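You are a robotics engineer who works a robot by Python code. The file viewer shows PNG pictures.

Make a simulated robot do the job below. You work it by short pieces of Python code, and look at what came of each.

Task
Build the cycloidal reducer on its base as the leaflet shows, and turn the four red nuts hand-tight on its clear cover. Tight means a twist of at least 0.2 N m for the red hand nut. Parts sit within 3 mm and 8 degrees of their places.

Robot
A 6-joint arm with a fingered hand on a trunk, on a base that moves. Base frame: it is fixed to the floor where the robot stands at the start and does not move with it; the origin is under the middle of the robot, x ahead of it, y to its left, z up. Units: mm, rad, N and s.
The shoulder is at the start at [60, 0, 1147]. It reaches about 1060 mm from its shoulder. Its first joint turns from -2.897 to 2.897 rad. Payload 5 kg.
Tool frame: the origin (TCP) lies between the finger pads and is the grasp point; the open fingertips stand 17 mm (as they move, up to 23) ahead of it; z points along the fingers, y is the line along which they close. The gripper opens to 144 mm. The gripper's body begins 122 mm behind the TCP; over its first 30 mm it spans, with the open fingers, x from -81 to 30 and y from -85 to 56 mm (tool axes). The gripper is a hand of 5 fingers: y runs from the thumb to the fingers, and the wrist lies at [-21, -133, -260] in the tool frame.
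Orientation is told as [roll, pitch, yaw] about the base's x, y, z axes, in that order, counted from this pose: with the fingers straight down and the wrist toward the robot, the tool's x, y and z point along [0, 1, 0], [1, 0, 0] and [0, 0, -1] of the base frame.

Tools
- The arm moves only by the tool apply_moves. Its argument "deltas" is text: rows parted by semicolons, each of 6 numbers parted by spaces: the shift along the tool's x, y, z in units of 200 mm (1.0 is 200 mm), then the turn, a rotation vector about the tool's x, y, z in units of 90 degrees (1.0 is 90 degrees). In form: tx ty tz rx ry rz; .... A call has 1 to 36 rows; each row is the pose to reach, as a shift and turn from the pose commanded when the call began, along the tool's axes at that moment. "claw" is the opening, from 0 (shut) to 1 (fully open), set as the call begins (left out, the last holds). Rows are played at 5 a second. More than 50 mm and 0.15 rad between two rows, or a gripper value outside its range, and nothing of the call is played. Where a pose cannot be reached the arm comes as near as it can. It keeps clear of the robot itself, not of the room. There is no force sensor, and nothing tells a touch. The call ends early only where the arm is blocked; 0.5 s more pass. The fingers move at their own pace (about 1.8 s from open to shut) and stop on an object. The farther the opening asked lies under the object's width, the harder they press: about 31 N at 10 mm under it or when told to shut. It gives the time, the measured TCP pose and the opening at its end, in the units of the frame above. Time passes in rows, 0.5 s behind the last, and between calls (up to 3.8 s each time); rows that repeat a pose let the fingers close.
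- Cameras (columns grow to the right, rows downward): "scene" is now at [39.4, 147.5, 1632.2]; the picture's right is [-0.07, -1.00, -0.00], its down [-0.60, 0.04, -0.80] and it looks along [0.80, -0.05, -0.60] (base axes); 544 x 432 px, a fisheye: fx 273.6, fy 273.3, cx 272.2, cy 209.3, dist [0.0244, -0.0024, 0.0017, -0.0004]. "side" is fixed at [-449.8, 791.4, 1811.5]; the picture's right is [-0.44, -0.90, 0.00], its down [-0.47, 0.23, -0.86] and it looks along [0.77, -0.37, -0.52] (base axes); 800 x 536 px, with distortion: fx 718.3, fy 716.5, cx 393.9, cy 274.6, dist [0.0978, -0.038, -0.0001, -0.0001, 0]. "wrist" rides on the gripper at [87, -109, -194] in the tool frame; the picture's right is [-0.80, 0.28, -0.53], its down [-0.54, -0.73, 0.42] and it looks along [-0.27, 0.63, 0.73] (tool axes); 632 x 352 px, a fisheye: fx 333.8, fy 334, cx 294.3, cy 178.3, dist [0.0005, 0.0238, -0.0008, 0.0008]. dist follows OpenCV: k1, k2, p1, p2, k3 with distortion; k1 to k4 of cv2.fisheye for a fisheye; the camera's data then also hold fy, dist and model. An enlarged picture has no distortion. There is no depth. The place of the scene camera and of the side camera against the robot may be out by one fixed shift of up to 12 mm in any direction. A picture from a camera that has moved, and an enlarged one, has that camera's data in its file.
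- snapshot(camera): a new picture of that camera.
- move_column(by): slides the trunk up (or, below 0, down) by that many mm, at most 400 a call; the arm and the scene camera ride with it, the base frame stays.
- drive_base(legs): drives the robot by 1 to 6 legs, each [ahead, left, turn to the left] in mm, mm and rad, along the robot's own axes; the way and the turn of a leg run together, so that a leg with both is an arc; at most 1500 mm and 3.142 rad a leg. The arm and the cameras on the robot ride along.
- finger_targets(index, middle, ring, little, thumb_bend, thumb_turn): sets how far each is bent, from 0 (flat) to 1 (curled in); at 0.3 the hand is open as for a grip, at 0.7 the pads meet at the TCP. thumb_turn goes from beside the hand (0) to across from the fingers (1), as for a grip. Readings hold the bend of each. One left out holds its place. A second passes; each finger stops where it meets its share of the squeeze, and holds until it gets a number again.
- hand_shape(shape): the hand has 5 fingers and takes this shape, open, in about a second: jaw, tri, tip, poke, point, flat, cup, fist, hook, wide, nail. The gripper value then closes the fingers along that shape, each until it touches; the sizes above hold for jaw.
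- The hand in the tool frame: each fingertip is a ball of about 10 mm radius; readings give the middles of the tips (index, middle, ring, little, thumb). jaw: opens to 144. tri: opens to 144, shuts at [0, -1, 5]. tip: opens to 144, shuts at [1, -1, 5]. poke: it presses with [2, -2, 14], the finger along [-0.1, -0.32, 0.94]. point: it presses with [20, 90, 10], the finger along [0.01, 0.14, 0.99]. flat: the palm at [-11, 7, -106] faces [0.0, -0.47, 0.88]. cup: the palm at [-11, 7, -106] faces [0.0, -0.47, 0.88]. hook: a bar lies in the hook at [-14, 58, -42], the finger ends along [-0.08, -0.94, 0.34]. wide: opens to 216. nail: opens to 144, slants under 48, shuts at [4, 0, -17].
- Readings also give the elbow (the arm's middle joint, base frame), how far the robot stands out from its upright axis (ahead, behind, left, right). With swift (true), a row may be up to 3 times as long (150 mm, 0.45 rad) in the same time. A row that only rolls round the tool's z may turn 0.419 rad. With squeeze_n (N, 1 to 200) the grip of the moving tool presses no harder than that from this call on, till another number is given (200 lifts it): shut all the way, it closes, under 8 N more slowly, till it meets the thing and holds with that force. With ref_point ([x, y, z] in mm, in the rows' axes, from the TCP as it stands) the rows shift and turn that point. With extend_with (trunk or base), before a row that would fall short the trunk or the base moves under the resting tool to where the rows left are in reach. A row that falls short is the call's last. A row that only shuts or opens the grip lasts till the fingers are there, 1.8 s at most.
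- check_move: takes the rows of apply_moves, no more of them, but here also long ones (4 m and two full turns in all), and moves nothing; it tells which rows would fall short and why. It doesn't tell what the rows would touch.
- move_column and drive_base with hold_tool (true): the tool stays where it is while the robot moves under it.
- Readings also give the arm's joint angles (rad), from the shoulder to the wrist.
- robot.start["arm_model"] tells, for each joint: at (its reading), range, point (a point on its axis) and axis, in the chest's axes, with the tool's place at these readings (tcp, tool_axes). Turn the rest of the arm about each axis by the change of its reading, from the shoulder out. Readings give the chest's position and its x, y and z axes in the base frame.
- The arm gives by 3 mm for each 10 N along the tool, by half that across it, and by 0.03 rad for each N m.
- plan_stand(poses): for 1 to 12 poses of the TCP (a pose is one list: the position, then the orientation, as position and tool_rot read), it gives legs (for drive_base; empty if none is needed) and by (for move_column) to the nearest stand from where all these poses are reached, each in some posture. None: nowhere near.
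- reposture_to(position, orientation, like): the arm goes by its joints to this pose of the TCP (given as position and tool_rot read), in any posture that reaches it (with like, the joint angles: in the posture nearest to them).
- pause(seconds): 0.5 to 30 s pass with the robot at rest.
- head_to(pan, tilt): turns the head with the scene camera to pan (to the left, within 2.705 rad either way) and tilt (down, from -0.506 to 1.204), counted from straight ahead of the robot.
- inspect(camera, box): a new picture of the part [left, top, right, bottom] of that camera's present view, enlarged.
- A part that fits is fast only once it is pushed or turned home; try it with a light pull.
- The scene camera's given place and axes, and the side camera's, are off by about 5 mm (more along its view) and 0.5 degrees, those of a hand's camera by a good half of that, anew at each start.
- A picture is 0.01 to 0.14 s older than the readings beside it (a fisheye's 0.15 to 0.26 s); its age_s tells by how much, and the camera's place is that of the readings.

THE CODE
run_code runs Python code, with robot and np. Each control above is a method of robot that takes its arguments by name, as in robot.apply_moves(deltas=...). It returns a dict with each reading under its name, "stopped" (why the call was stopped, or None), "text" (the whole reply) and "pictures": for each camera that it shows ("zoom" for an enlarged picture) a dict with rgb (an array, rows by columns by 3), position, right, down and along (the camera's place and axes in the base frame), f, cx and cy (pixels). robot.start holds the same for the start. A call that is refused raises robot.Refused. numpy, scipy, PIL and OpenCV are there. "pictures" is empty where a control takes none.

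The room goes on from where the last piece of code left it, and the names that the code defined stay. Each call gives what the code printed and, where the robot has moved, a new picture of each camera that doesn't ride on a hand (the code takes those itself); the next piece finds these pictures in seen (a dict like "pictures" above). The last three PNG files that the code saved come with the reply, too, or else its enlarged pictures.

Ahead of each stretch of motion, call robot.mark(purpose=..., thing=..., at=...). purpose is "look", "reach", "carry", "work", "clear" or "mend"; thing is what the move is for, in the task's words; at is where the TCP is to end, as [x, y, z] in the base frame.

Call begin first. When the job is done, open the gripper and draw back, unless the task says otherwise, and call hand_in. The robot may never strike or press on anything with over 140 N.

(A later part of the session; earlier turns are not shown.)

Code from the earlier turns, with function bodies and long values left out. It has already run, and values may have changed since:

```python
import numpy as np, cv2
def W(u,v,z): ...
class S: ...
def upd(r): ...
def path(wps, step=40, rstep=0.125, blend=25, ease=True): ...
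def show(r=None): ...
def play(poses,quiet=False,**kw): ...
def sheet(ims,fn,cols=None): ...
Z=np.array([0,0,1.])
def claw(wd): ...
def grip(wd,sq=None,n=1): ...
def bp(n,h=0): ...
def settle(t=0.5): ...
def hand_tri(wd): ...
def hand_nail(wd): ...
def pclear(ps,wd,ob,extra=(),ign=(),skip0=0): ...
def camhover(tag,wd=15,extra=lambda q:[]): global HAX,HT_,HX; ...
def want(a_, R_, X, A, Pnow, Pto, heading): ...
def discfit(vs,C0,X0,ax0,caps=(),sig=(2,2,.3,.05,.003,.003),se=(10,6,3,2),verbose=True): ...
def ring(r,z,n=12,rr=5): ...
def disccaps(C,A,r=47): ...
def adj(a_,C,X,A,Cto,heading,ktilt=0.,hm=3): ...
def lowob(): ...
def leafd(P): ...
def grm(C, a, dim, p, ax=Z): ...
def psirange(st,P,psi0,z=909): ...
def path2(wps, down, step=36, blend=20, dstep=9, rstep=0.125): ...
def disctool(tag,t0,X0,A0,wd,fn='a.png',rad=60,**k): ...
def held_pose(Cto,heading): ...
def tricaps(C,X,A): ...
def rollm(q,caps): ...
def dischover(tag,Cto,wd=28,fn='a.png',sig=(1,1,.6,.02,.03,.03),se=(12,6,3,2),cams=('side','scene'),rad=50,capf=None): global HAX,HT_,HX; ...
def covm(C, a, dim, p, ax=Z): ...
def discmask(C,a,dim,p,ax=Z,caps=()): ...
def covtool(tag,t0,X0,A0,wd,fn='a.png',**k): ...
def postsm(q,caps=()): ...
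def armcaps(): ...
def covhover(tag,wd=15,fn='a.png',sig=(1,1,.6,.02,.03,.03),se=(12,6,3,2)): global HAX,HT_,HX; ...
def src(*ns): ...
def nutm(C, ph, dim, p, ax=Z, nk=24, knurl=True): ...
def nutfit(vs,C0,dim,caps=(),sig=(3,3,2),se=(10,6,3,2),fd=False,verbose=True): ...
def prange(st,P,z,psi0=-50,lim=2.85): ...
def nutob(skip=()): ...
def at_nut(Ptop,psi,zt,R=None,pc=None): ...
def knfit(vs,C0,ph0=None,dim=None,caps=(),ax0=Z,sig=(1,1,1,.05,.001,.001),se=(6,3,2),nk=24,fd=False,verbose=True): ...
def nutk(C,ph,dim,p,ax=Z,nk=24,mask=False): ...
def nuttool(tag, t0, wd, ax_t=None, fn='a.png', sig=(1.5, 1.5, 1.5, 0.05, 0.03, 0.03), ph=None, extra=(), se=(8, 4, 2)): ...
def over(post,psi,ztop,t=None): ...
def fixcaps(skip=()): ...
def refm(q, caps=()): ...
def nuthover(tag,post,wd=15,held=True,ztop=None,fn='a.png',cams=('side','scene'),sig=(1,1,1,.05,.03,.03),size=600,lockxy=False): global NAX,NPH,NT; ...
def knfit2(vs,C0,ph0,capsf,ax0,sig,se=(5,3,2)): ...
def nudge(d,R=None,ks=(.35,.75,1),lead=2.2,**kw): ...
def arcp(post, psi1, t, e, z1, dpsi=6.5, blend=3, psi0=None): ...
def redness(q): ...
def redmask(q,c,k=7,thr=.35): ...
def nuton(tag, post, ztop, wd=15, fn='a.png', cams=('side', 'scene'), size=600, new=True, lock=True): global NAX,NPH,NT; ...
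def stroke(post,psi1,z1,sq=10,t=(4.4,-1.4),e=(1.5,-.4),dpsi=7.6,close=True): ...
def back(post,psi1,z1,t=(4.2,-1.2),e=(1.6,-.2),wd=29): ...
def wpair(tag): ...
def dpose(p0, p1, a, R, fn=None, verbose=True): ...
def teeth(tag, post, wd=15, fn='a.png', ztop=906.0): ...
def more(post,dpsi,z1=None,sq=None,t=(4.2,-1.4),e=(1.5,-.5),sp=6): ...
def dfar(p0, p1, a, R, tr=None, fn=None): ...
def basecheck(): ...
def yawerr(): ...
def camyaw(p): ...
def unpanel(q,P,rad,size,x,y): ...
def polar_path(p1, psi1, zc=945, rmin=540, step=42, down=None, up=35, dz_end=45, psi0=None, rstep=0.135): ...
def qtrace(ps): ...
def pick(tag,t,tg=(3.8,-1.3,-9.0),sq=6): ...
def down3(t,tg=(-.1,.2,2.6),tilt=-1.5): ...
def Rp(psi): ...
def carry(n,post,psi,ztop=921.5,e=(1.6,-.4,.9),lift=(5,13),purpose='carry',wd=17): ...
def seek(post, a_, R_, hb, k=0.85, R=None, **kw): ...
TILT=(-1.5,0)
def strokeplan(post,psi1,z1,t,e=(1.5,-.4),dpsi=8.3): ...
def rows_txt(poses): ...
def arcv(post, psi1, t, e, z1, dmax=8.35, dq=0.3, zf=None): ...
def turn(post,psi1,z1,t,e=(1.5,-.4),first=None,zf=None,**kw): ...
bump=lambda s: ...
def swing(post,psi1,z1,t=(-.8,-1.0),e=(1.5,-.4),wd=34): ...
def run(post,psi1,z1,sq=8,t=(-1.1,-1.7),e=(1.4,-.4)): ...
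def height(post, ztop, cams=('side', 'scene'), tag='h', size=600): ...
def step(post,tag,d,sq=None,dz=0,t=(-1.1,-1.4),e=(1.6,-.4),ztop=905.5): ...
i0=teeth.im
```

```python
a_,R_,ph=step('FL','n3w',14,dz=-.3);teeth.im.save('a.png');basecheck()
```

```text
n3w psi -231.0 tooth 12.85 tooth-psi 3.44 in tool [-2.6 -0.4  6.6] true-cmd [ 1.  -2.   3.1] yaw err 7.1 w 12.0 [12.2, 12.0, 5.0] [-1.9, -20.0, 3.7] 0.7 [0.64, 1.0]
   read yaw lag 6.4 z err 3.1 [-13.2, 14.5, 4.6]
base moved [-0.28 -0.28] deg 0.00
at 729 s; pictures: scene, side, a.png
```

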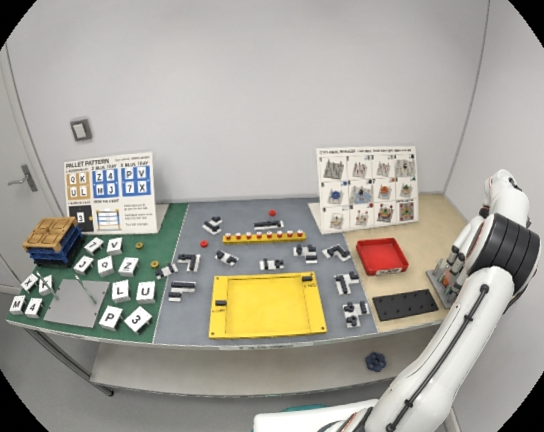

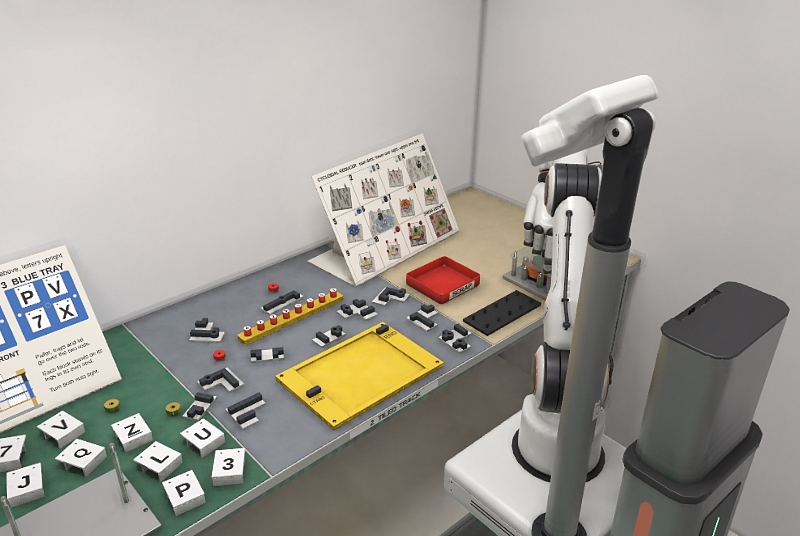

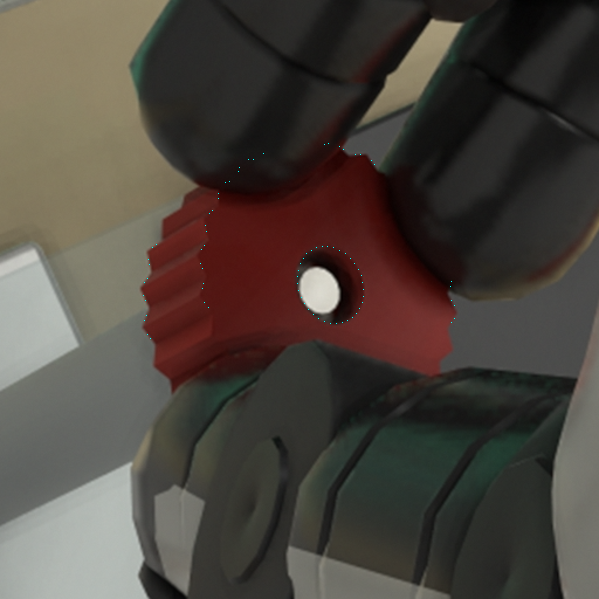

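```python
a_,R_,ph=step('FL','n3x',14,dz=-.2);teeth.im.save('a.png');basecheck()
```

```text
n3x psi -245.0 tooth 5.84 tooth-psi 10.59 in tool [-1.4 -1.7 10.8] true-cmd [ 1.2 -0.5  7.8] yaw err 4.4 w 11.6 [10.9, 7.3, 4.6] [2.7, -12.6, 1.3] 0.71 [0.66, 1.0]
   read yaw lag 2.8 z err 8.0 [-13.2, 13.0, 3.4]
base moved [-0.28 -0.28] deg 0.00
at 731 s; pictures: scene, side, a.png
```

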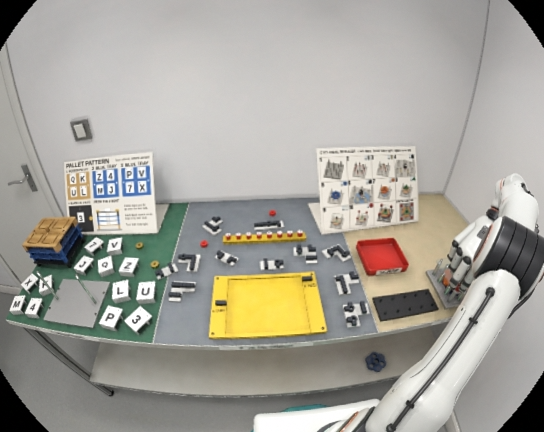

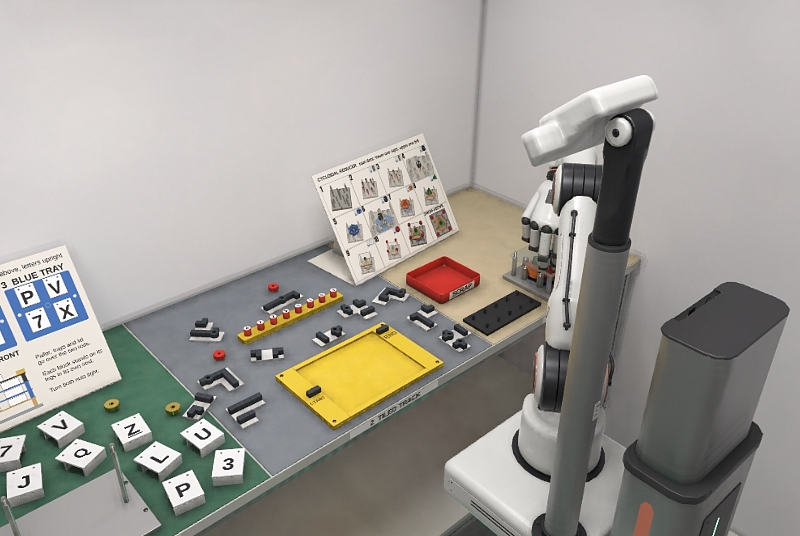

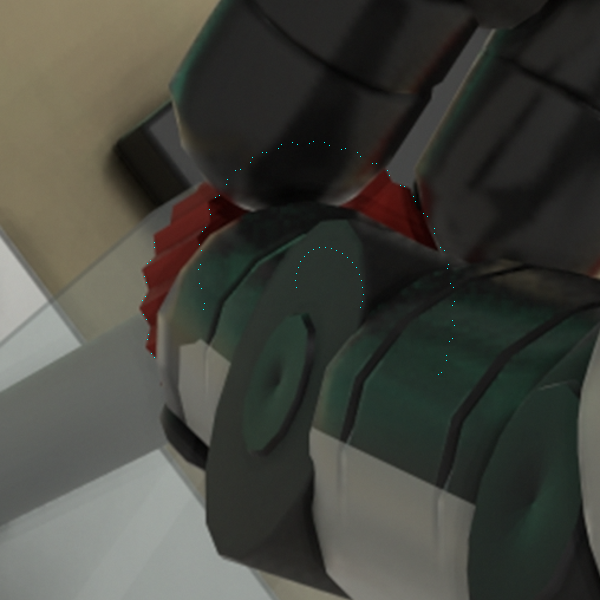

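```python
robot.mark(purpose='work',thing='red nut',at=[float(x) for x in S.cp+Z*30])
play([(S.cp+Z*5,S.cR),(S.cp+Z*10,S.cR)],quiet=True)
def lift_swing(post,psi1,z1,tilt1,**kw):
    global TILT
    TILT0=TILT;n=int(np.ceil(abs(psi1-S.psi)/8.0+1.3));return n
cs=arcv('FL',-95,(-.8,-1.),(1.5,-.4),938,dmax=8.2);print([len(c) for c in cs])
z0=S.cp[2];ps=[(np.r_[p[:2],z0+(938-z0)*min(1,(k+1)/6)],R) for k,(p,R) in enumerate(cs[0])]
play(ps,claw=claw(40),squeeze_n=200);S.psi=-95
upd(robot.hand_shape(shape='nail'));hand=hand_nail;print(S.r['fingertips'],S.r['width'])
```

```text
[20]
t 736.2 uvz [ 674.82 -406.65  938.7 ] psi -95.12 rp [-0.17 -1.66] err [-0.03 -0.4   0.7 ] w 38.1 stop None q [0.667, 0.003, 0.0, 2.032, -1.035, 1.005, 1.173] chest [261.1, 67.2, 991.0]
[[0.9, 81.0, 4.1], [-12.4, -4.8, -64.4], [-35.0, -10.1, -78.5], [-52.8, -11.0, -87.4], [0.0, -82.4, 2.6]] 131.0
at 737 s; pictures: scene, side
```

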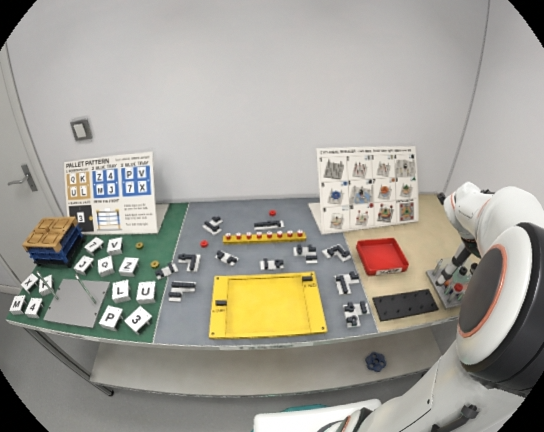

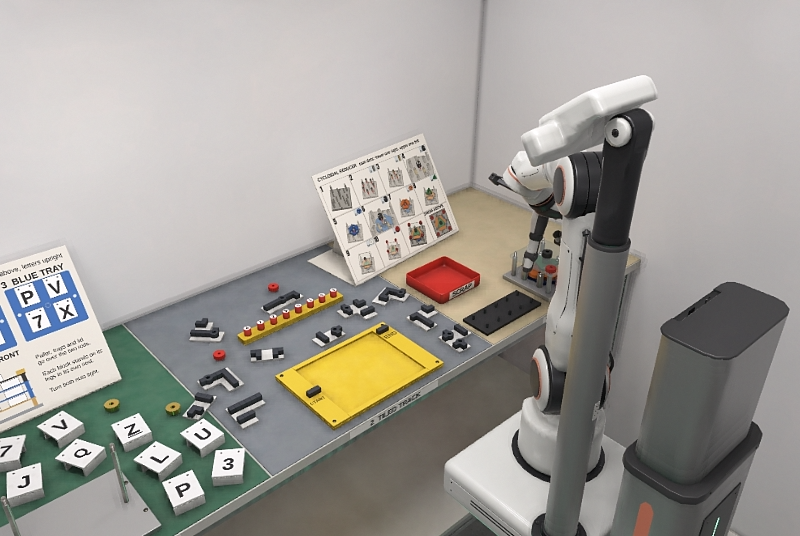

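```python
TILT=(0,0)
cs=arcv('FL',40,(4.0,-1.2),(1.2,-.3),895.0,dmax=8.0);al=sum(cs,[]);n=len(al);print(n)
f_=lambda k:0 if k<9 else (1-np.cos(np.pi*(k-8)/(n-9)))/2
ps=[(np.r_[p[:2],938+(895.0-938)*f_(k)],R) for k,(p,R) in enumerate(al)]
print(pclear(ps[:-5],30,nutob(['FL']),ign=['bench']),robot.check_move(deltas=rows_txt(ps))['text'].split('\n')[0])
robot.mark(purpose='work',thing='red nut',at=[float(x) for x in ps[-1][0]])
play(ps,claw=claw(30));S.psi=40;settle()
a_,R_,C=nuton('n3y','FL',905.4,wd=29,fn='a.png');sheet(height('FR',905.4)+height('FL',905.4),'b.png',2)
```

```text
19
(np.float64(29.6), 'cover', 0, 13, array([ 676., -409.,  916.])) every row is in reach
t 743.9 uvz [ 677.79 -408.29  895.5 ] psi 40.27 rp [0.11 0.  ] err [-0.05 -0.73  0.5 ] w 32.0 stop None q [1.105, 0.428, 0.0, 1.587, 0.164, 1.614, -2.501] chest [262.2, 66.7, 988.9]
true [ 679.85 -407.82  894.87] true-cmd [ 1.82 -0.22 -0.13  4.22  0.62  3.73] read-cmd [-0.73 -0.56  0.6 ] camread-cmd [ 1.38  0.37 -0.22]
wzn3y med 0.61 inl 117/420; sizn3y med 0.48 inl 133/420; sczn3y med 0.49 inl 142/420
top z 905.77 top-stud [0.08 0.04] in tool [  4.36  -1.59 -10.9 ] tooth 6.08 tooth-psi 10.86 psi true 40.21 tips [4.6, 25.1, -16.2] [2.7, -26.0, -17.8]
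side hidden
scene hidden
FL side top z 905.81 side off -0.22 tooth 6.1
FL scene top z 906.10 side off -0.26 tooth 5.8
at 744 s; pictures: scene, side, a.png, b.png
```

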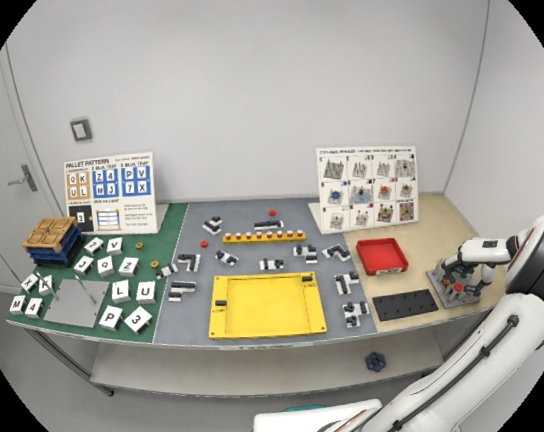

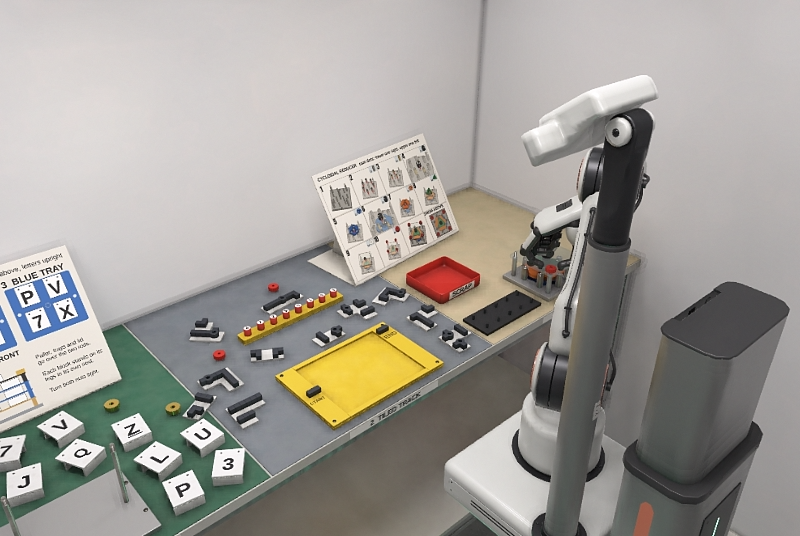

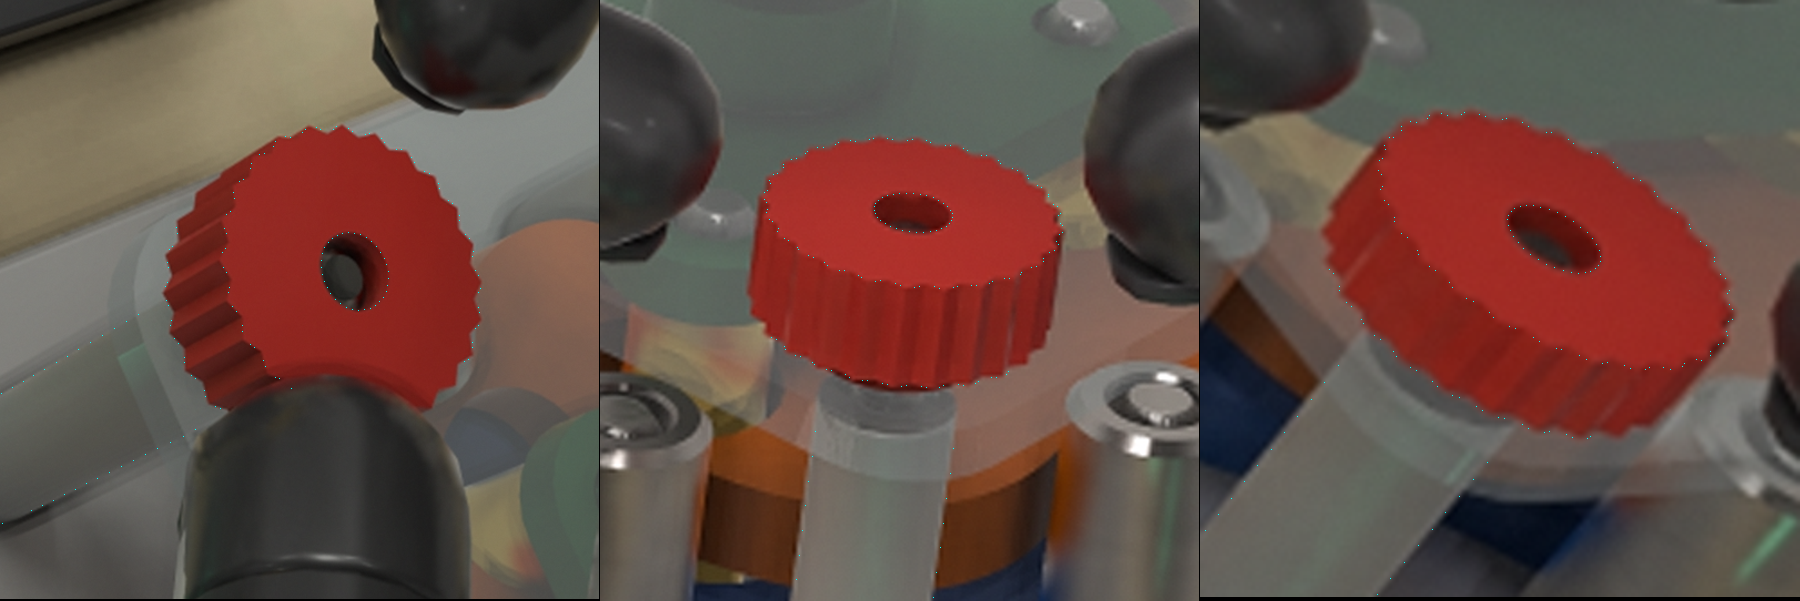

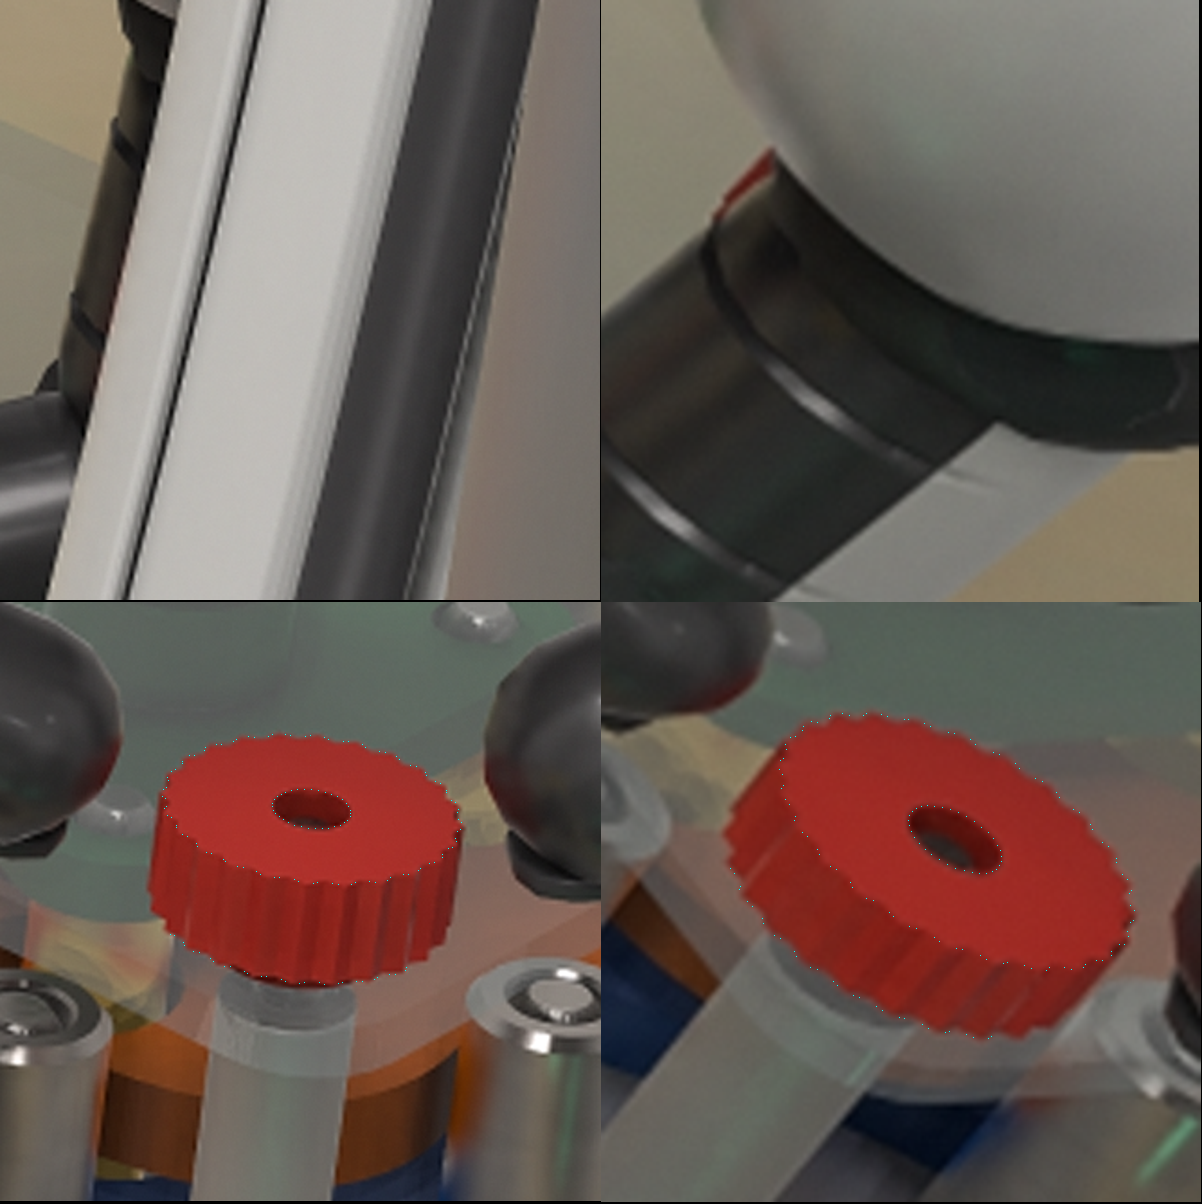

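```python
print('baseline',yawerr());grip(0,12)
def nstep(post,tag,d,sq=None,dz=0,e=(1.4,-.4)):
    ps=([(S.cp,S.cR)] if sq else [])+arcp(post,S.psi-d,(4.0,-1.7),e,S.cp[2]+dz,dpsi=4.5)
    robot.mark(purpose='work',thing='red nut',at=[float(x) for x in ps[-1][0]])
    play(ps,quiet=True,**({} if sq is None else dict(claw=0,squeeze_n=sq)));S.psi-=d;settle()
    a,R,ph=teeth(tag,post,wd=13,ztop=905.75,fn=None);print('   read yaw lag %.1f'%yawerr(),'z err %.1f'%(S.p[2]-S.cp[2]));return a,R,ph
a_,R_,ph=nstep('FL','n3z',14,sq=40,dz=-1.2);teeth.im.save('a.png');basecheck()
```

```text
baseline 4.7949260611027835
t 745.9 uvz [ 678.79 -408.04  895.4 ] psi 40.10 rp [ 0.11 -0.06] err [ 0.85 -0.23  0.4 ] w 15.6 stop None q [1.105, 0.426, 0.0, 1.588, 0.164, 1.614, -2.498] chest [262.2, 66.9, 988.9]
[4.0, 17.5, -15.3] [2.4, -21.6, -18.3]
n3z psi 26.0 tooth 5.70 tooth-psi 9.42 in tool [ 5.1 -1.5 -8.4] true-cmd [ 1.6 -0.8  3.6] yaw err 4.9 w 14.3 [4.0, 17.5, -15.3] [-0.2, -20.7, -16.6] 0.73 [0.49, 1.0]
   read yaw lag 6.1 z err 3.3
base moved [-0.28 -0.27] deg 0.02
at 748 s; pictures: scene, side, a.png
```

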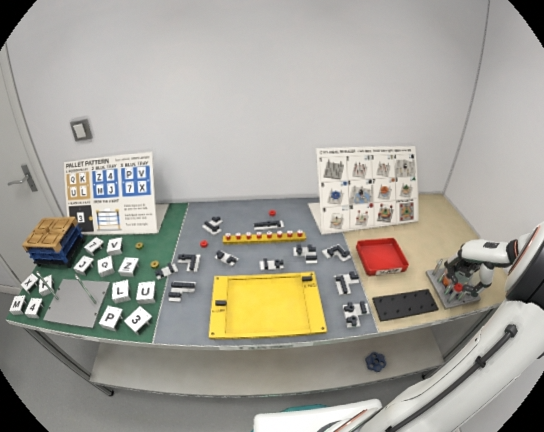

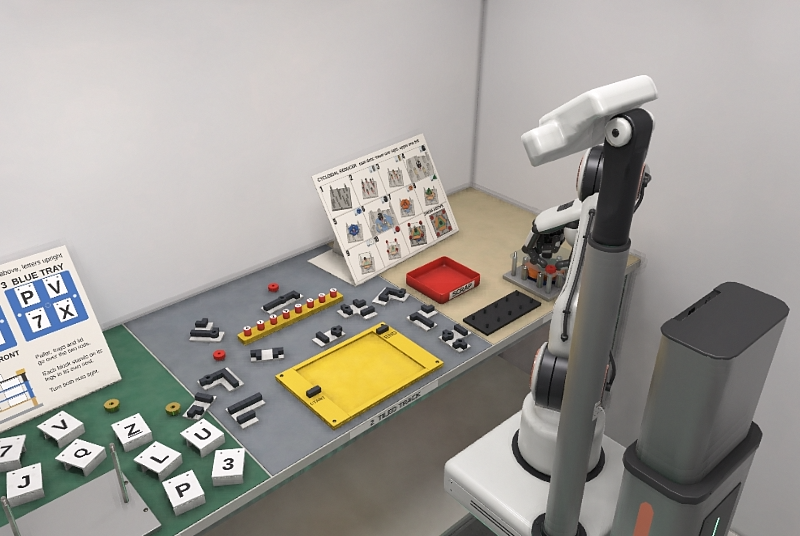

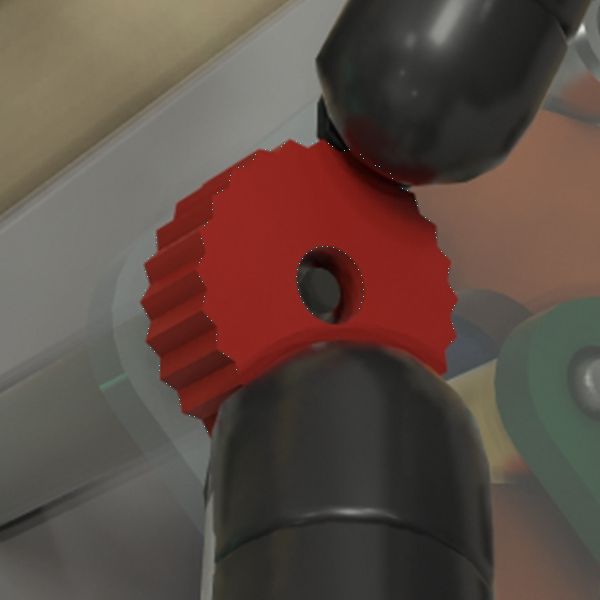

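```python
a_,R_,ph=nstep('FL','n3A',7,dz=-.2);teeth.im.save('a.png');p0_=wpair('wp0')
```

```text
n3A psi 19.0 tooth 5.13 tooth-psi 0.93 in tool [ 4.9 -1.9 -9. ] true-cmd [ 2.1 -1.2  2.6] yaw err 3.4 w 13.9 [4.3, 17.3, -15.8] [-0.3, -20.2, -17.1] 0.73 [0.49, 1.0]
   read yaw lag 5.3 z err 2.9
at 750 s; pictures: scene, side, a.png
```

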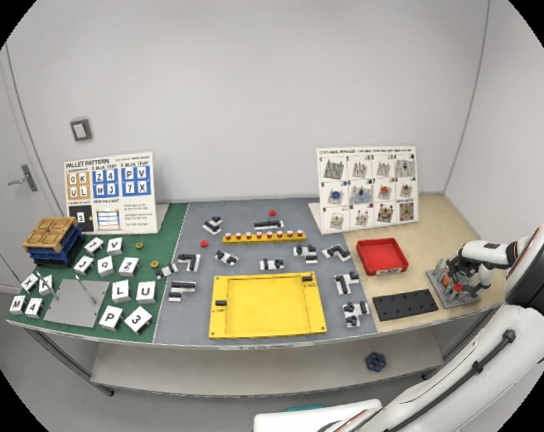

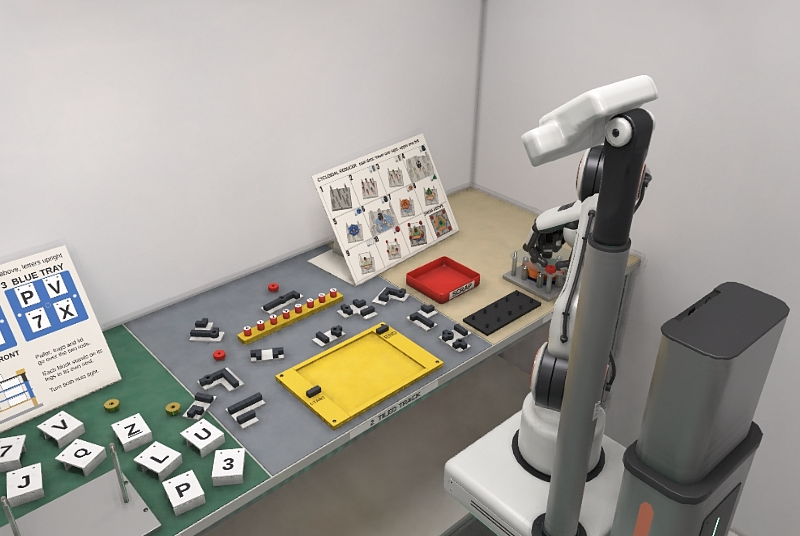

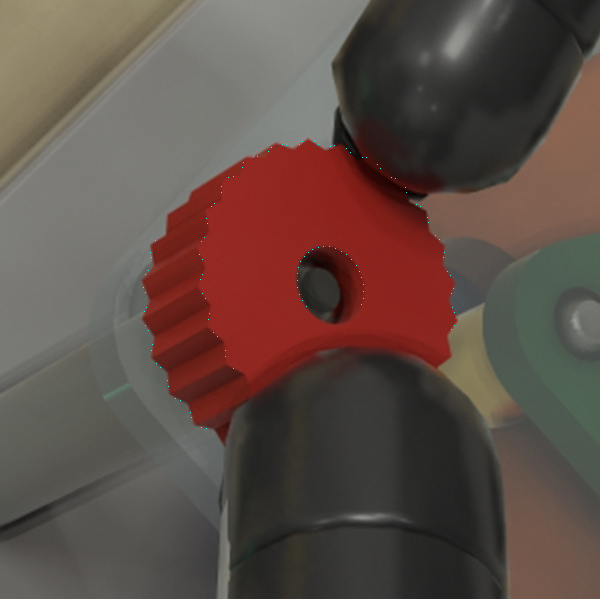

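```python
def letgo(post,tag,a_,R_,p0_):
    y0=yawerr();c0=camyaw(p0_);pa=S.p.copy()
    robot.mark(purpose='clear',thing='red nut',at=[float(x) for x in S.cp+Z*30])
    grip(29,200);p1_=wpair('wp1');print('read yaw lag before/after %.1f %.1f'%(y0,yawerr()),'camera %.1f %.1f'%(c0,camyaw(p1_)))
    x=dpose(p0_,p1_,a_,R_,'b.png');F=-x[:3]*[1,1,0]/.15;off=(bp(post)-a_)/1000;tl=np.cross(off,F)[2]
    print('twist by the flow %.2f N m, of which side force %.2f'%(-x[5]/30,tl))
    a2,R2,ph=teeth(tag,post,wd=29,ztop=905.75);basecheck()
letgo('FL','n3B',a_,R_,p0_)
```

```text
t 751.1 uvz [ 677.5  -408.21  893.6 ] psi 19.08 rp [0.11 0.06] err [0.18 0.28 0.  ] w 29.3 stop None q [1.124, 0.302, 0.0, 1.766, 0.361, 1.309, -2.164] chest [262.1, 66.8, 988.9]
[2.9, 24.9, -16.1] [1.8, -25.5, -17.2]
read yaw lag before/after 5.3 1.3 camera 3.3 0.1
n 340 med res 0.20 shift uvz [-0.58  0.54 -2.88] turn uvz mrad [ 1.59  2.7  -4.07] sd [0.02 0.02 0.04 0.15 0.1  0.07]
twist by the flow 0.14 N m, of which side force -0.00
n3B psi 19.0 tooth 5.83 tooth-psi 1.83 in tool [  3.7  -1.1 -11.1] true-cmd [ 0.9 -0.2  0.8] yaw err 0.1 w 29.3 [2.9, 24.9, -16.1] [1.8, -25.5, -17.2] 0.71 [0.48, 1.0]
base moved [-0.28 -0.28] deg 0.00
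at 751 s; pictures: scene, side, b.png, a.png
```

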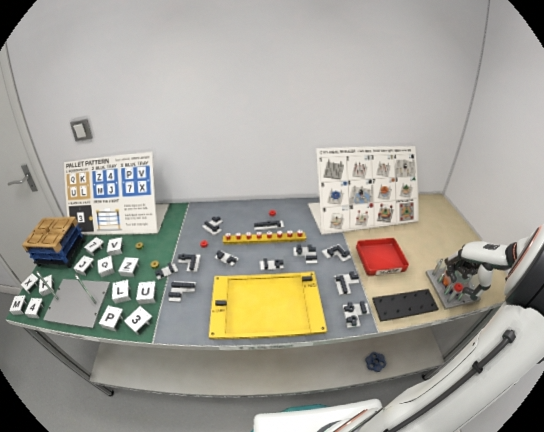

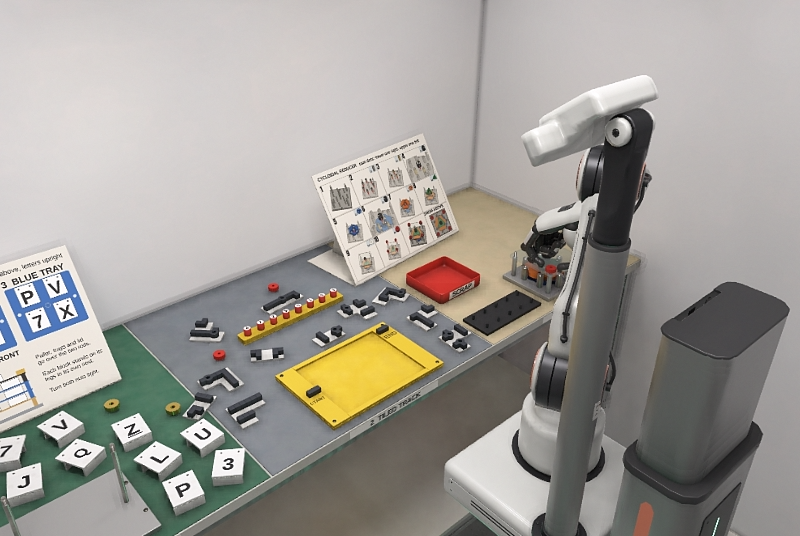

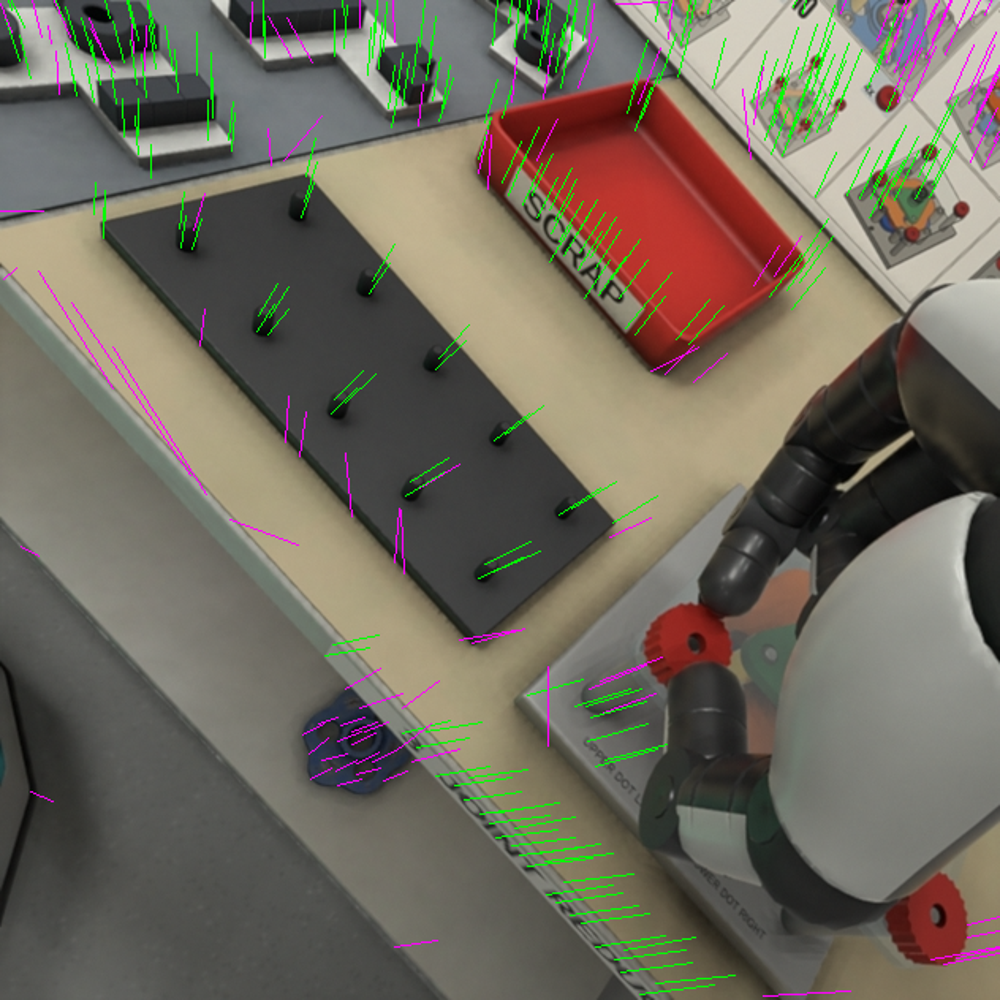

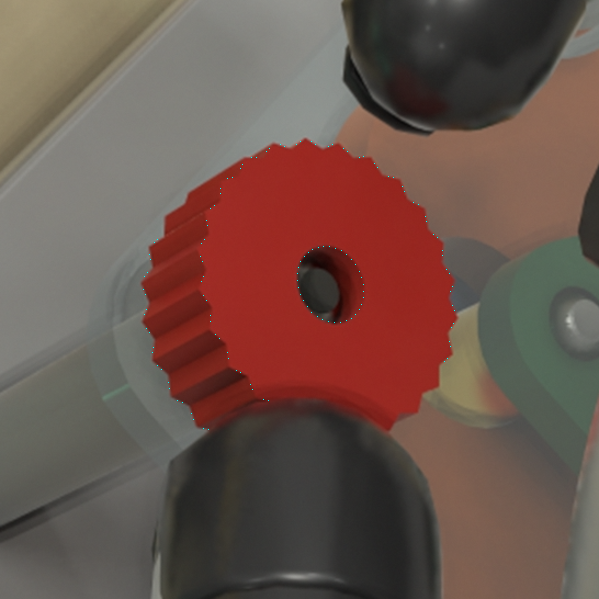

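```python
robot.mark(purpose='work',thing='red nut',at=[float(x) for x in S.cp+Z*3])
ps=arcp('FL',S.psi+8,(4.2,-1.6),(1.3,-.3),S.cp[2]+3.4,dpsi=4.5,blend=2);play(ps,quiet=True);S.psi+=8
grip(0,20);a_,R_,ph=teeth('n3C','FL',wd=13,ztop=905.75,fn='a.png');print(yawerr())
```

```text
t 753.6 uvz [ 678.67 -409.25  897.4 ] psi 27.10 rp [0.06 0.11] err [ 1.11 -0.66  0.4 ] w 14.2 stop None q [1.119, 0.346, 0.0, 1.696, 0.288, 1.429, -2.286] chest [262.2, 66.9, 989.0]
[4.0, 16.8, -15.3] [3.6, -22.4, -16.5]
n3C psi 27.0 tooth 5.88 tooth-psi 8.93 in tool [ 3.9 -1.5 -7.3] true-cmd [1.4 0.1 1. ] yaw err -0.8 w 14.2 [4.0, 16.8, -15.3] [3.6, -22.4, -16.5] 0.73 [0.49, 1.0]
1.6867345103924174
at 754 s; pictures: scene, side, a.png
```

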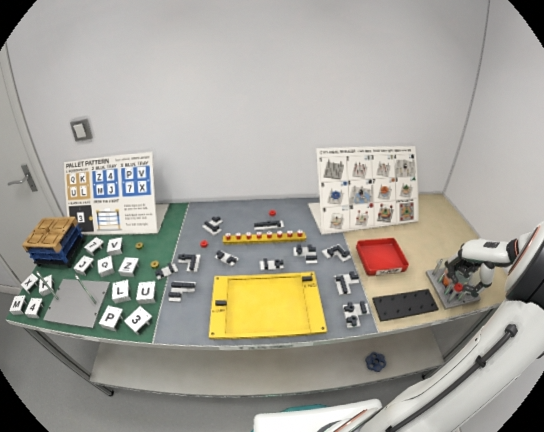

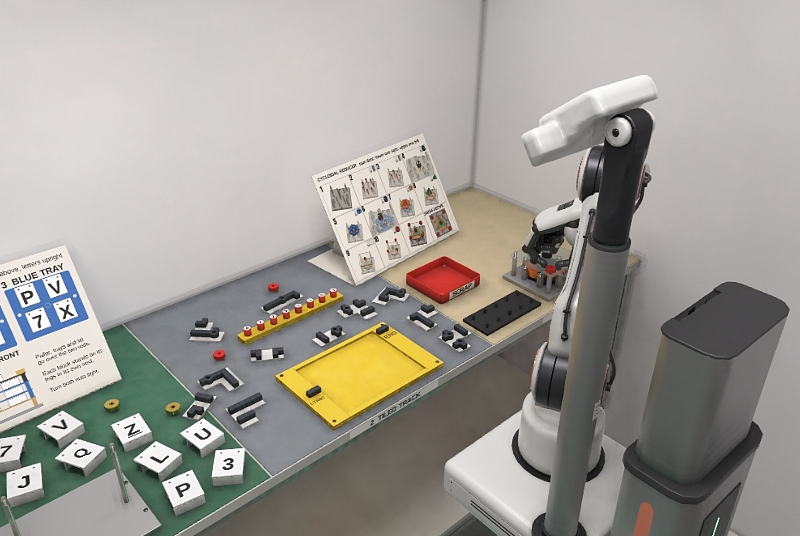

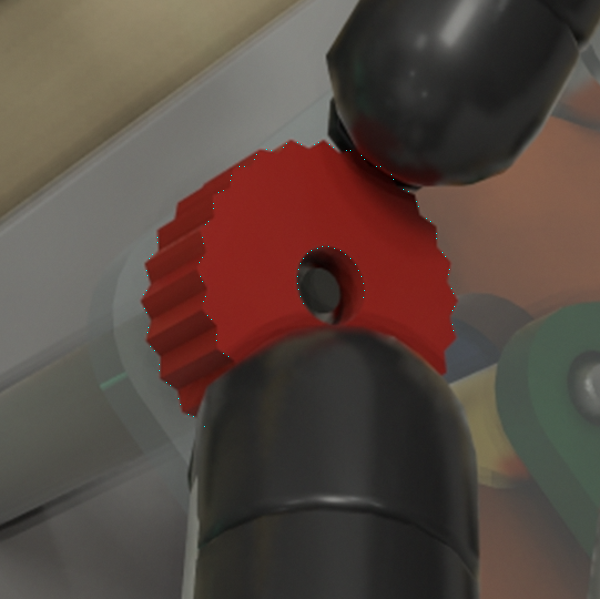

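```python
a_,R_,ph=nstep('FL','n3D',33,sq=40,dz=-2.6);teeth.im.save('a.png');p0_=wpair('wp0')
```

```text
n3D psi -6.0 tooth 4.89 tooth-psi 10.58 in tool [ 5.8 -1.4 -7.3] true-cmd [ 1.2 -2.3  3.8] yaw err 5.3 w 12.6 [4.3, 16.7, -14.9] [-1.7, -20.0, -18.5] 0.73 [0.5, 1.0]
   read yaw lag 4.6 z err 2.8
at 757 s; pictures: scene, side, a.png
```

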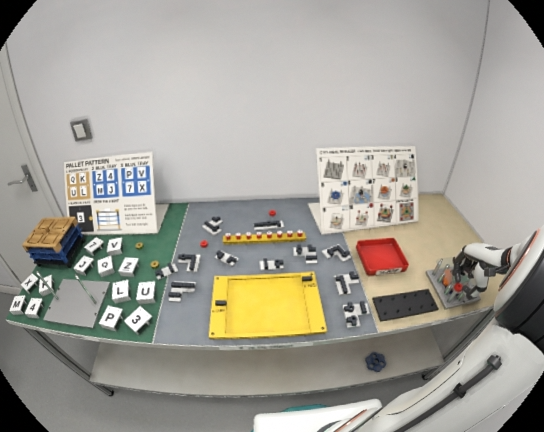

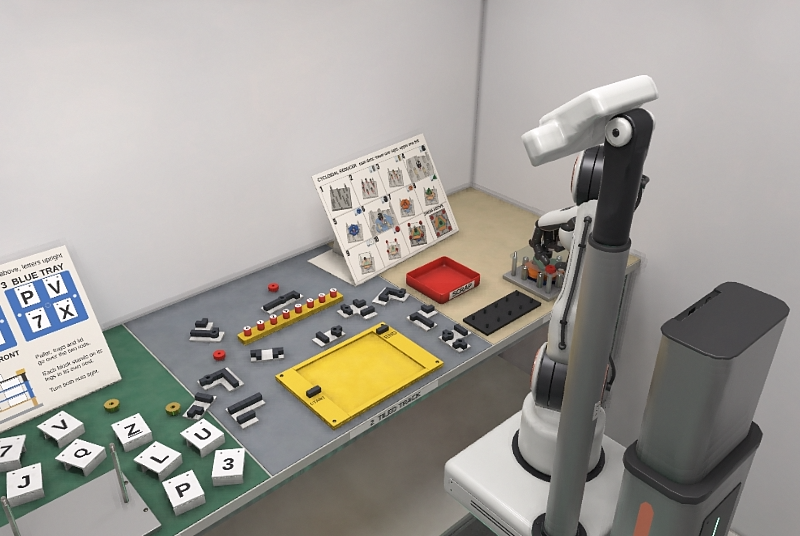

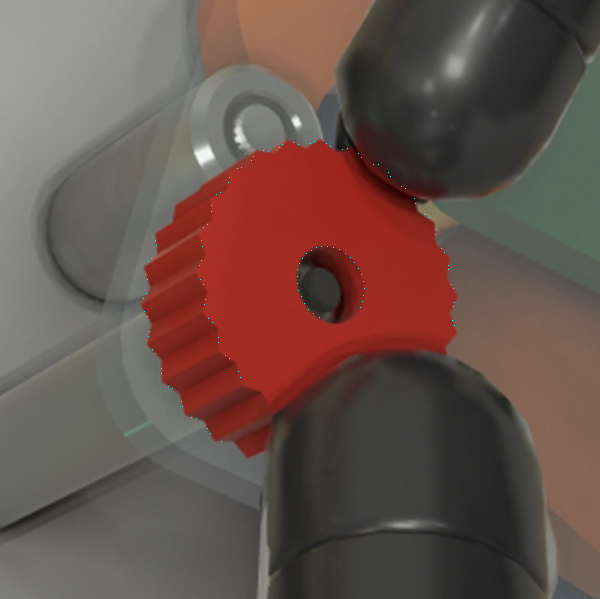

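```python
show();letgo('FL','n3E',a_,R_,p0_)
```

```text
t 756.6 uvz [ 675.15 -411.51  897.2 ] psi -5.73 rp [ 0.   -0.06] err [ 0.12 -2.19  2.8 ] w 12.6 stop None q [1.11, 0.155, 0.0, 1.951, 0.522, 0.949, -1.74] chest [262.1, 66.7, 988.9]
t 758.1 uvz [ 675.74 -410.11  894.5 ] psi -5.85 rp [0.17 0.  ] err [ 0.32 -0.69  0.1 ] w 29.4 stop None q [1.108, 0.152, 0.0, 1.962, 0.527, 0.942, -1.738] chest [262.0, 67.0, 988.9]
[3.2, 24.8, -15.5] [2.6, -25.7, -18.8]
read yaw lag before/after 4.6 2.6 camera 5.2 2.8
n 254 med res 0.39 shift uvz [-0.53  2.83 -2.62] turn uvz mrad [ 2.49  2.02 -2.77] sd [0.04 0.03 0.07 0.25 0.13 0.11]
twist by the flow 0.09 N m, of which side force -0.00
n3E psi -6.0 tooth 5.74 tooth-psi 11.60 in tool [  3.   -0.5 -10.1] true-cmd [0.5 0.5 0.8] yaw err 2.4 w 29.4 [3.2, 24.8, -15.5] [2.6, -25.7, -18.8] 0.71 [0.48, 1.0]
base moved [-0.28 -0.27] deg 0.02
at 758 s; pictures: scene, side, b.png, a.png
```

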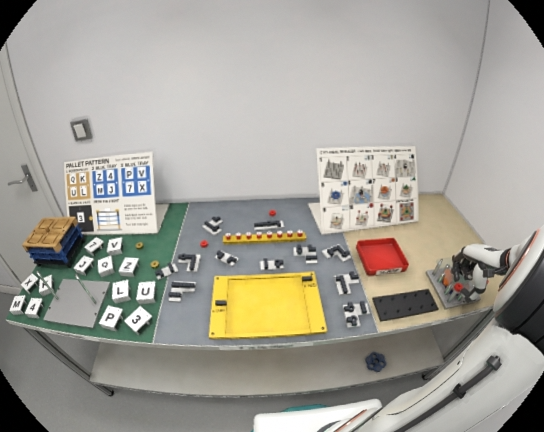

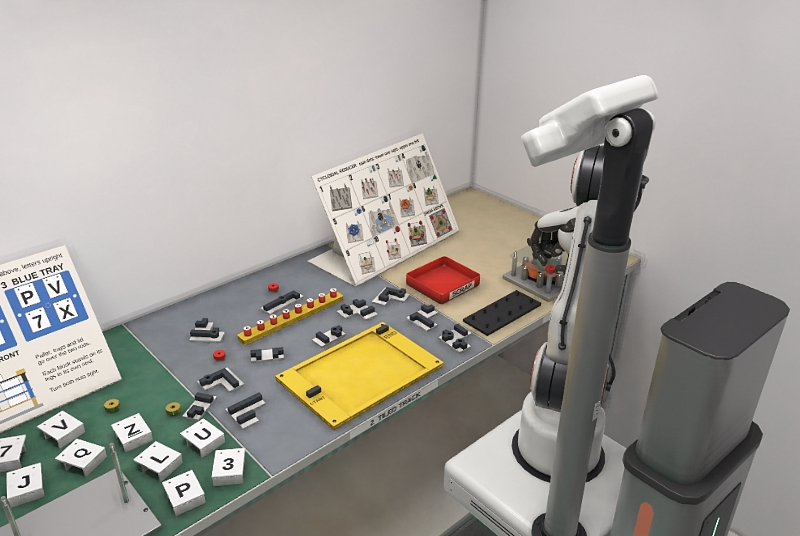

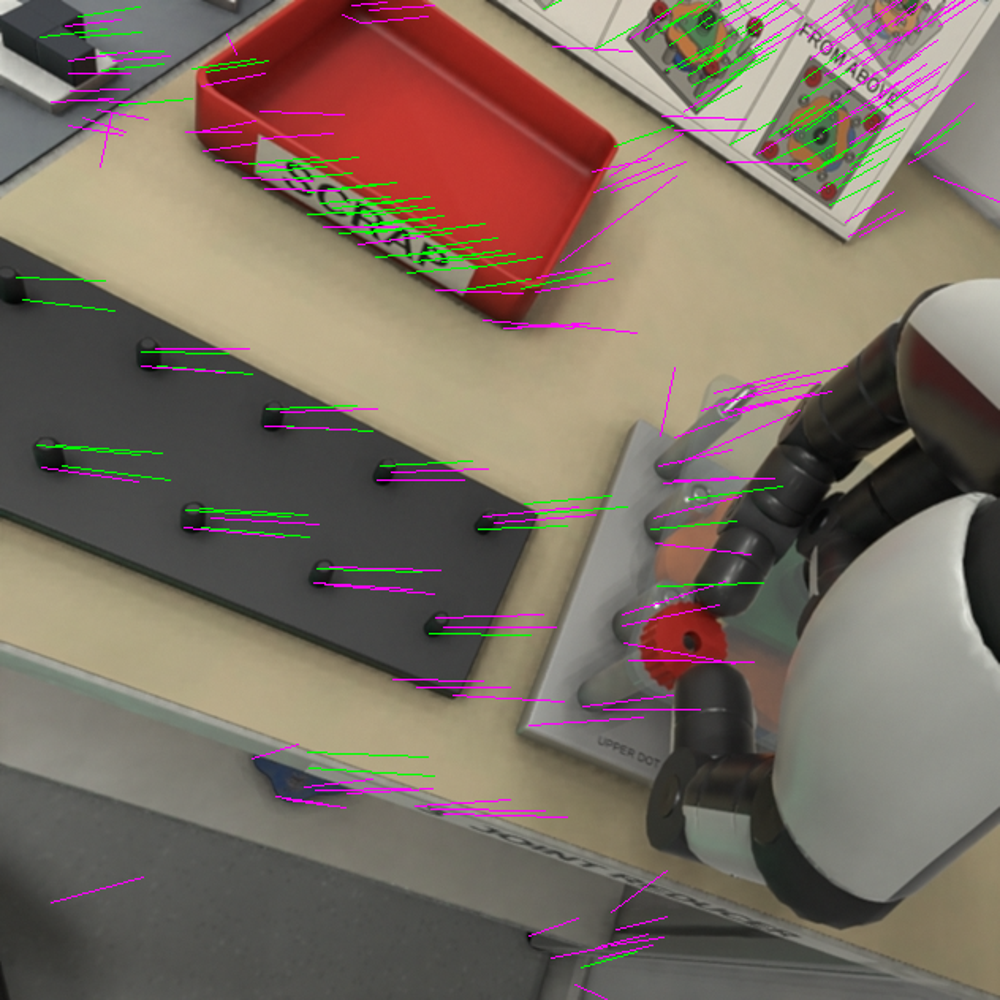

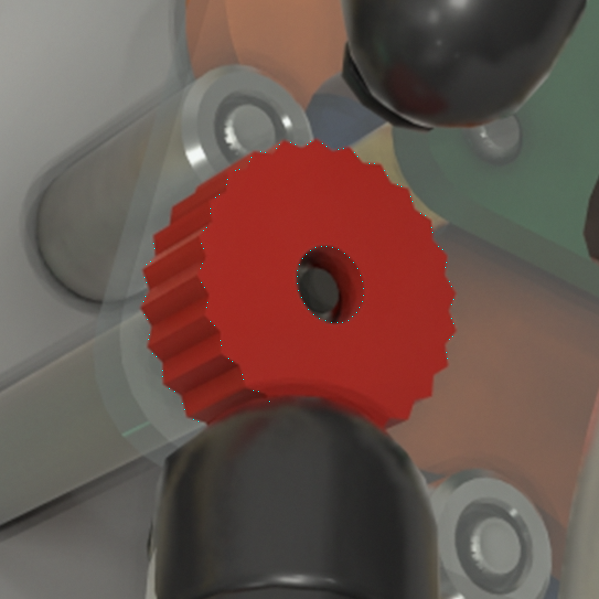

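```python
TILT=(-7,0)
p1=np.r_[(bp('FL')-Rp(-28)@np.array([-.8,-1.,4.5])-W(1.2,-.2,0))[:2],940]
robot.mark(purpose='work',thing='red nut',at=[float(x) for x in np.r_[p1[:2],908.4]])
play(path([(S.cp+Z*16,S.cR),(p1,Rp(-28))],step=14,blend=8,rstep=.1));S.psi=-28
upd(robot.hand_shape(shape='tri'));hand=hand_tri;settle()
ims=height('FR',905.6)+height('FL',905.8);sheet(ims,'a.png',2)
```

```text
t 760.5 uvz [ 675.21 -405.2   940.1 ] psi -27.74 rp [ 0.   -7.28] err [-0.02 -0.31  0.1 ] w 29.2 stop None q [1.073, -0.068, 0.0, 2.145, 0.675, 0.63, -1.363] chest [261.9, 67.1, 988.9]
side hidden
FR scene top z 906.11 side off -0.56 tooth 12.3
FL side top z 905.88 side off -0.27 tooth 5.7
FL scene top z 906.03 side off -0.11 tooth 5.6
at 770 s; pictures: scene, side, a.png
```

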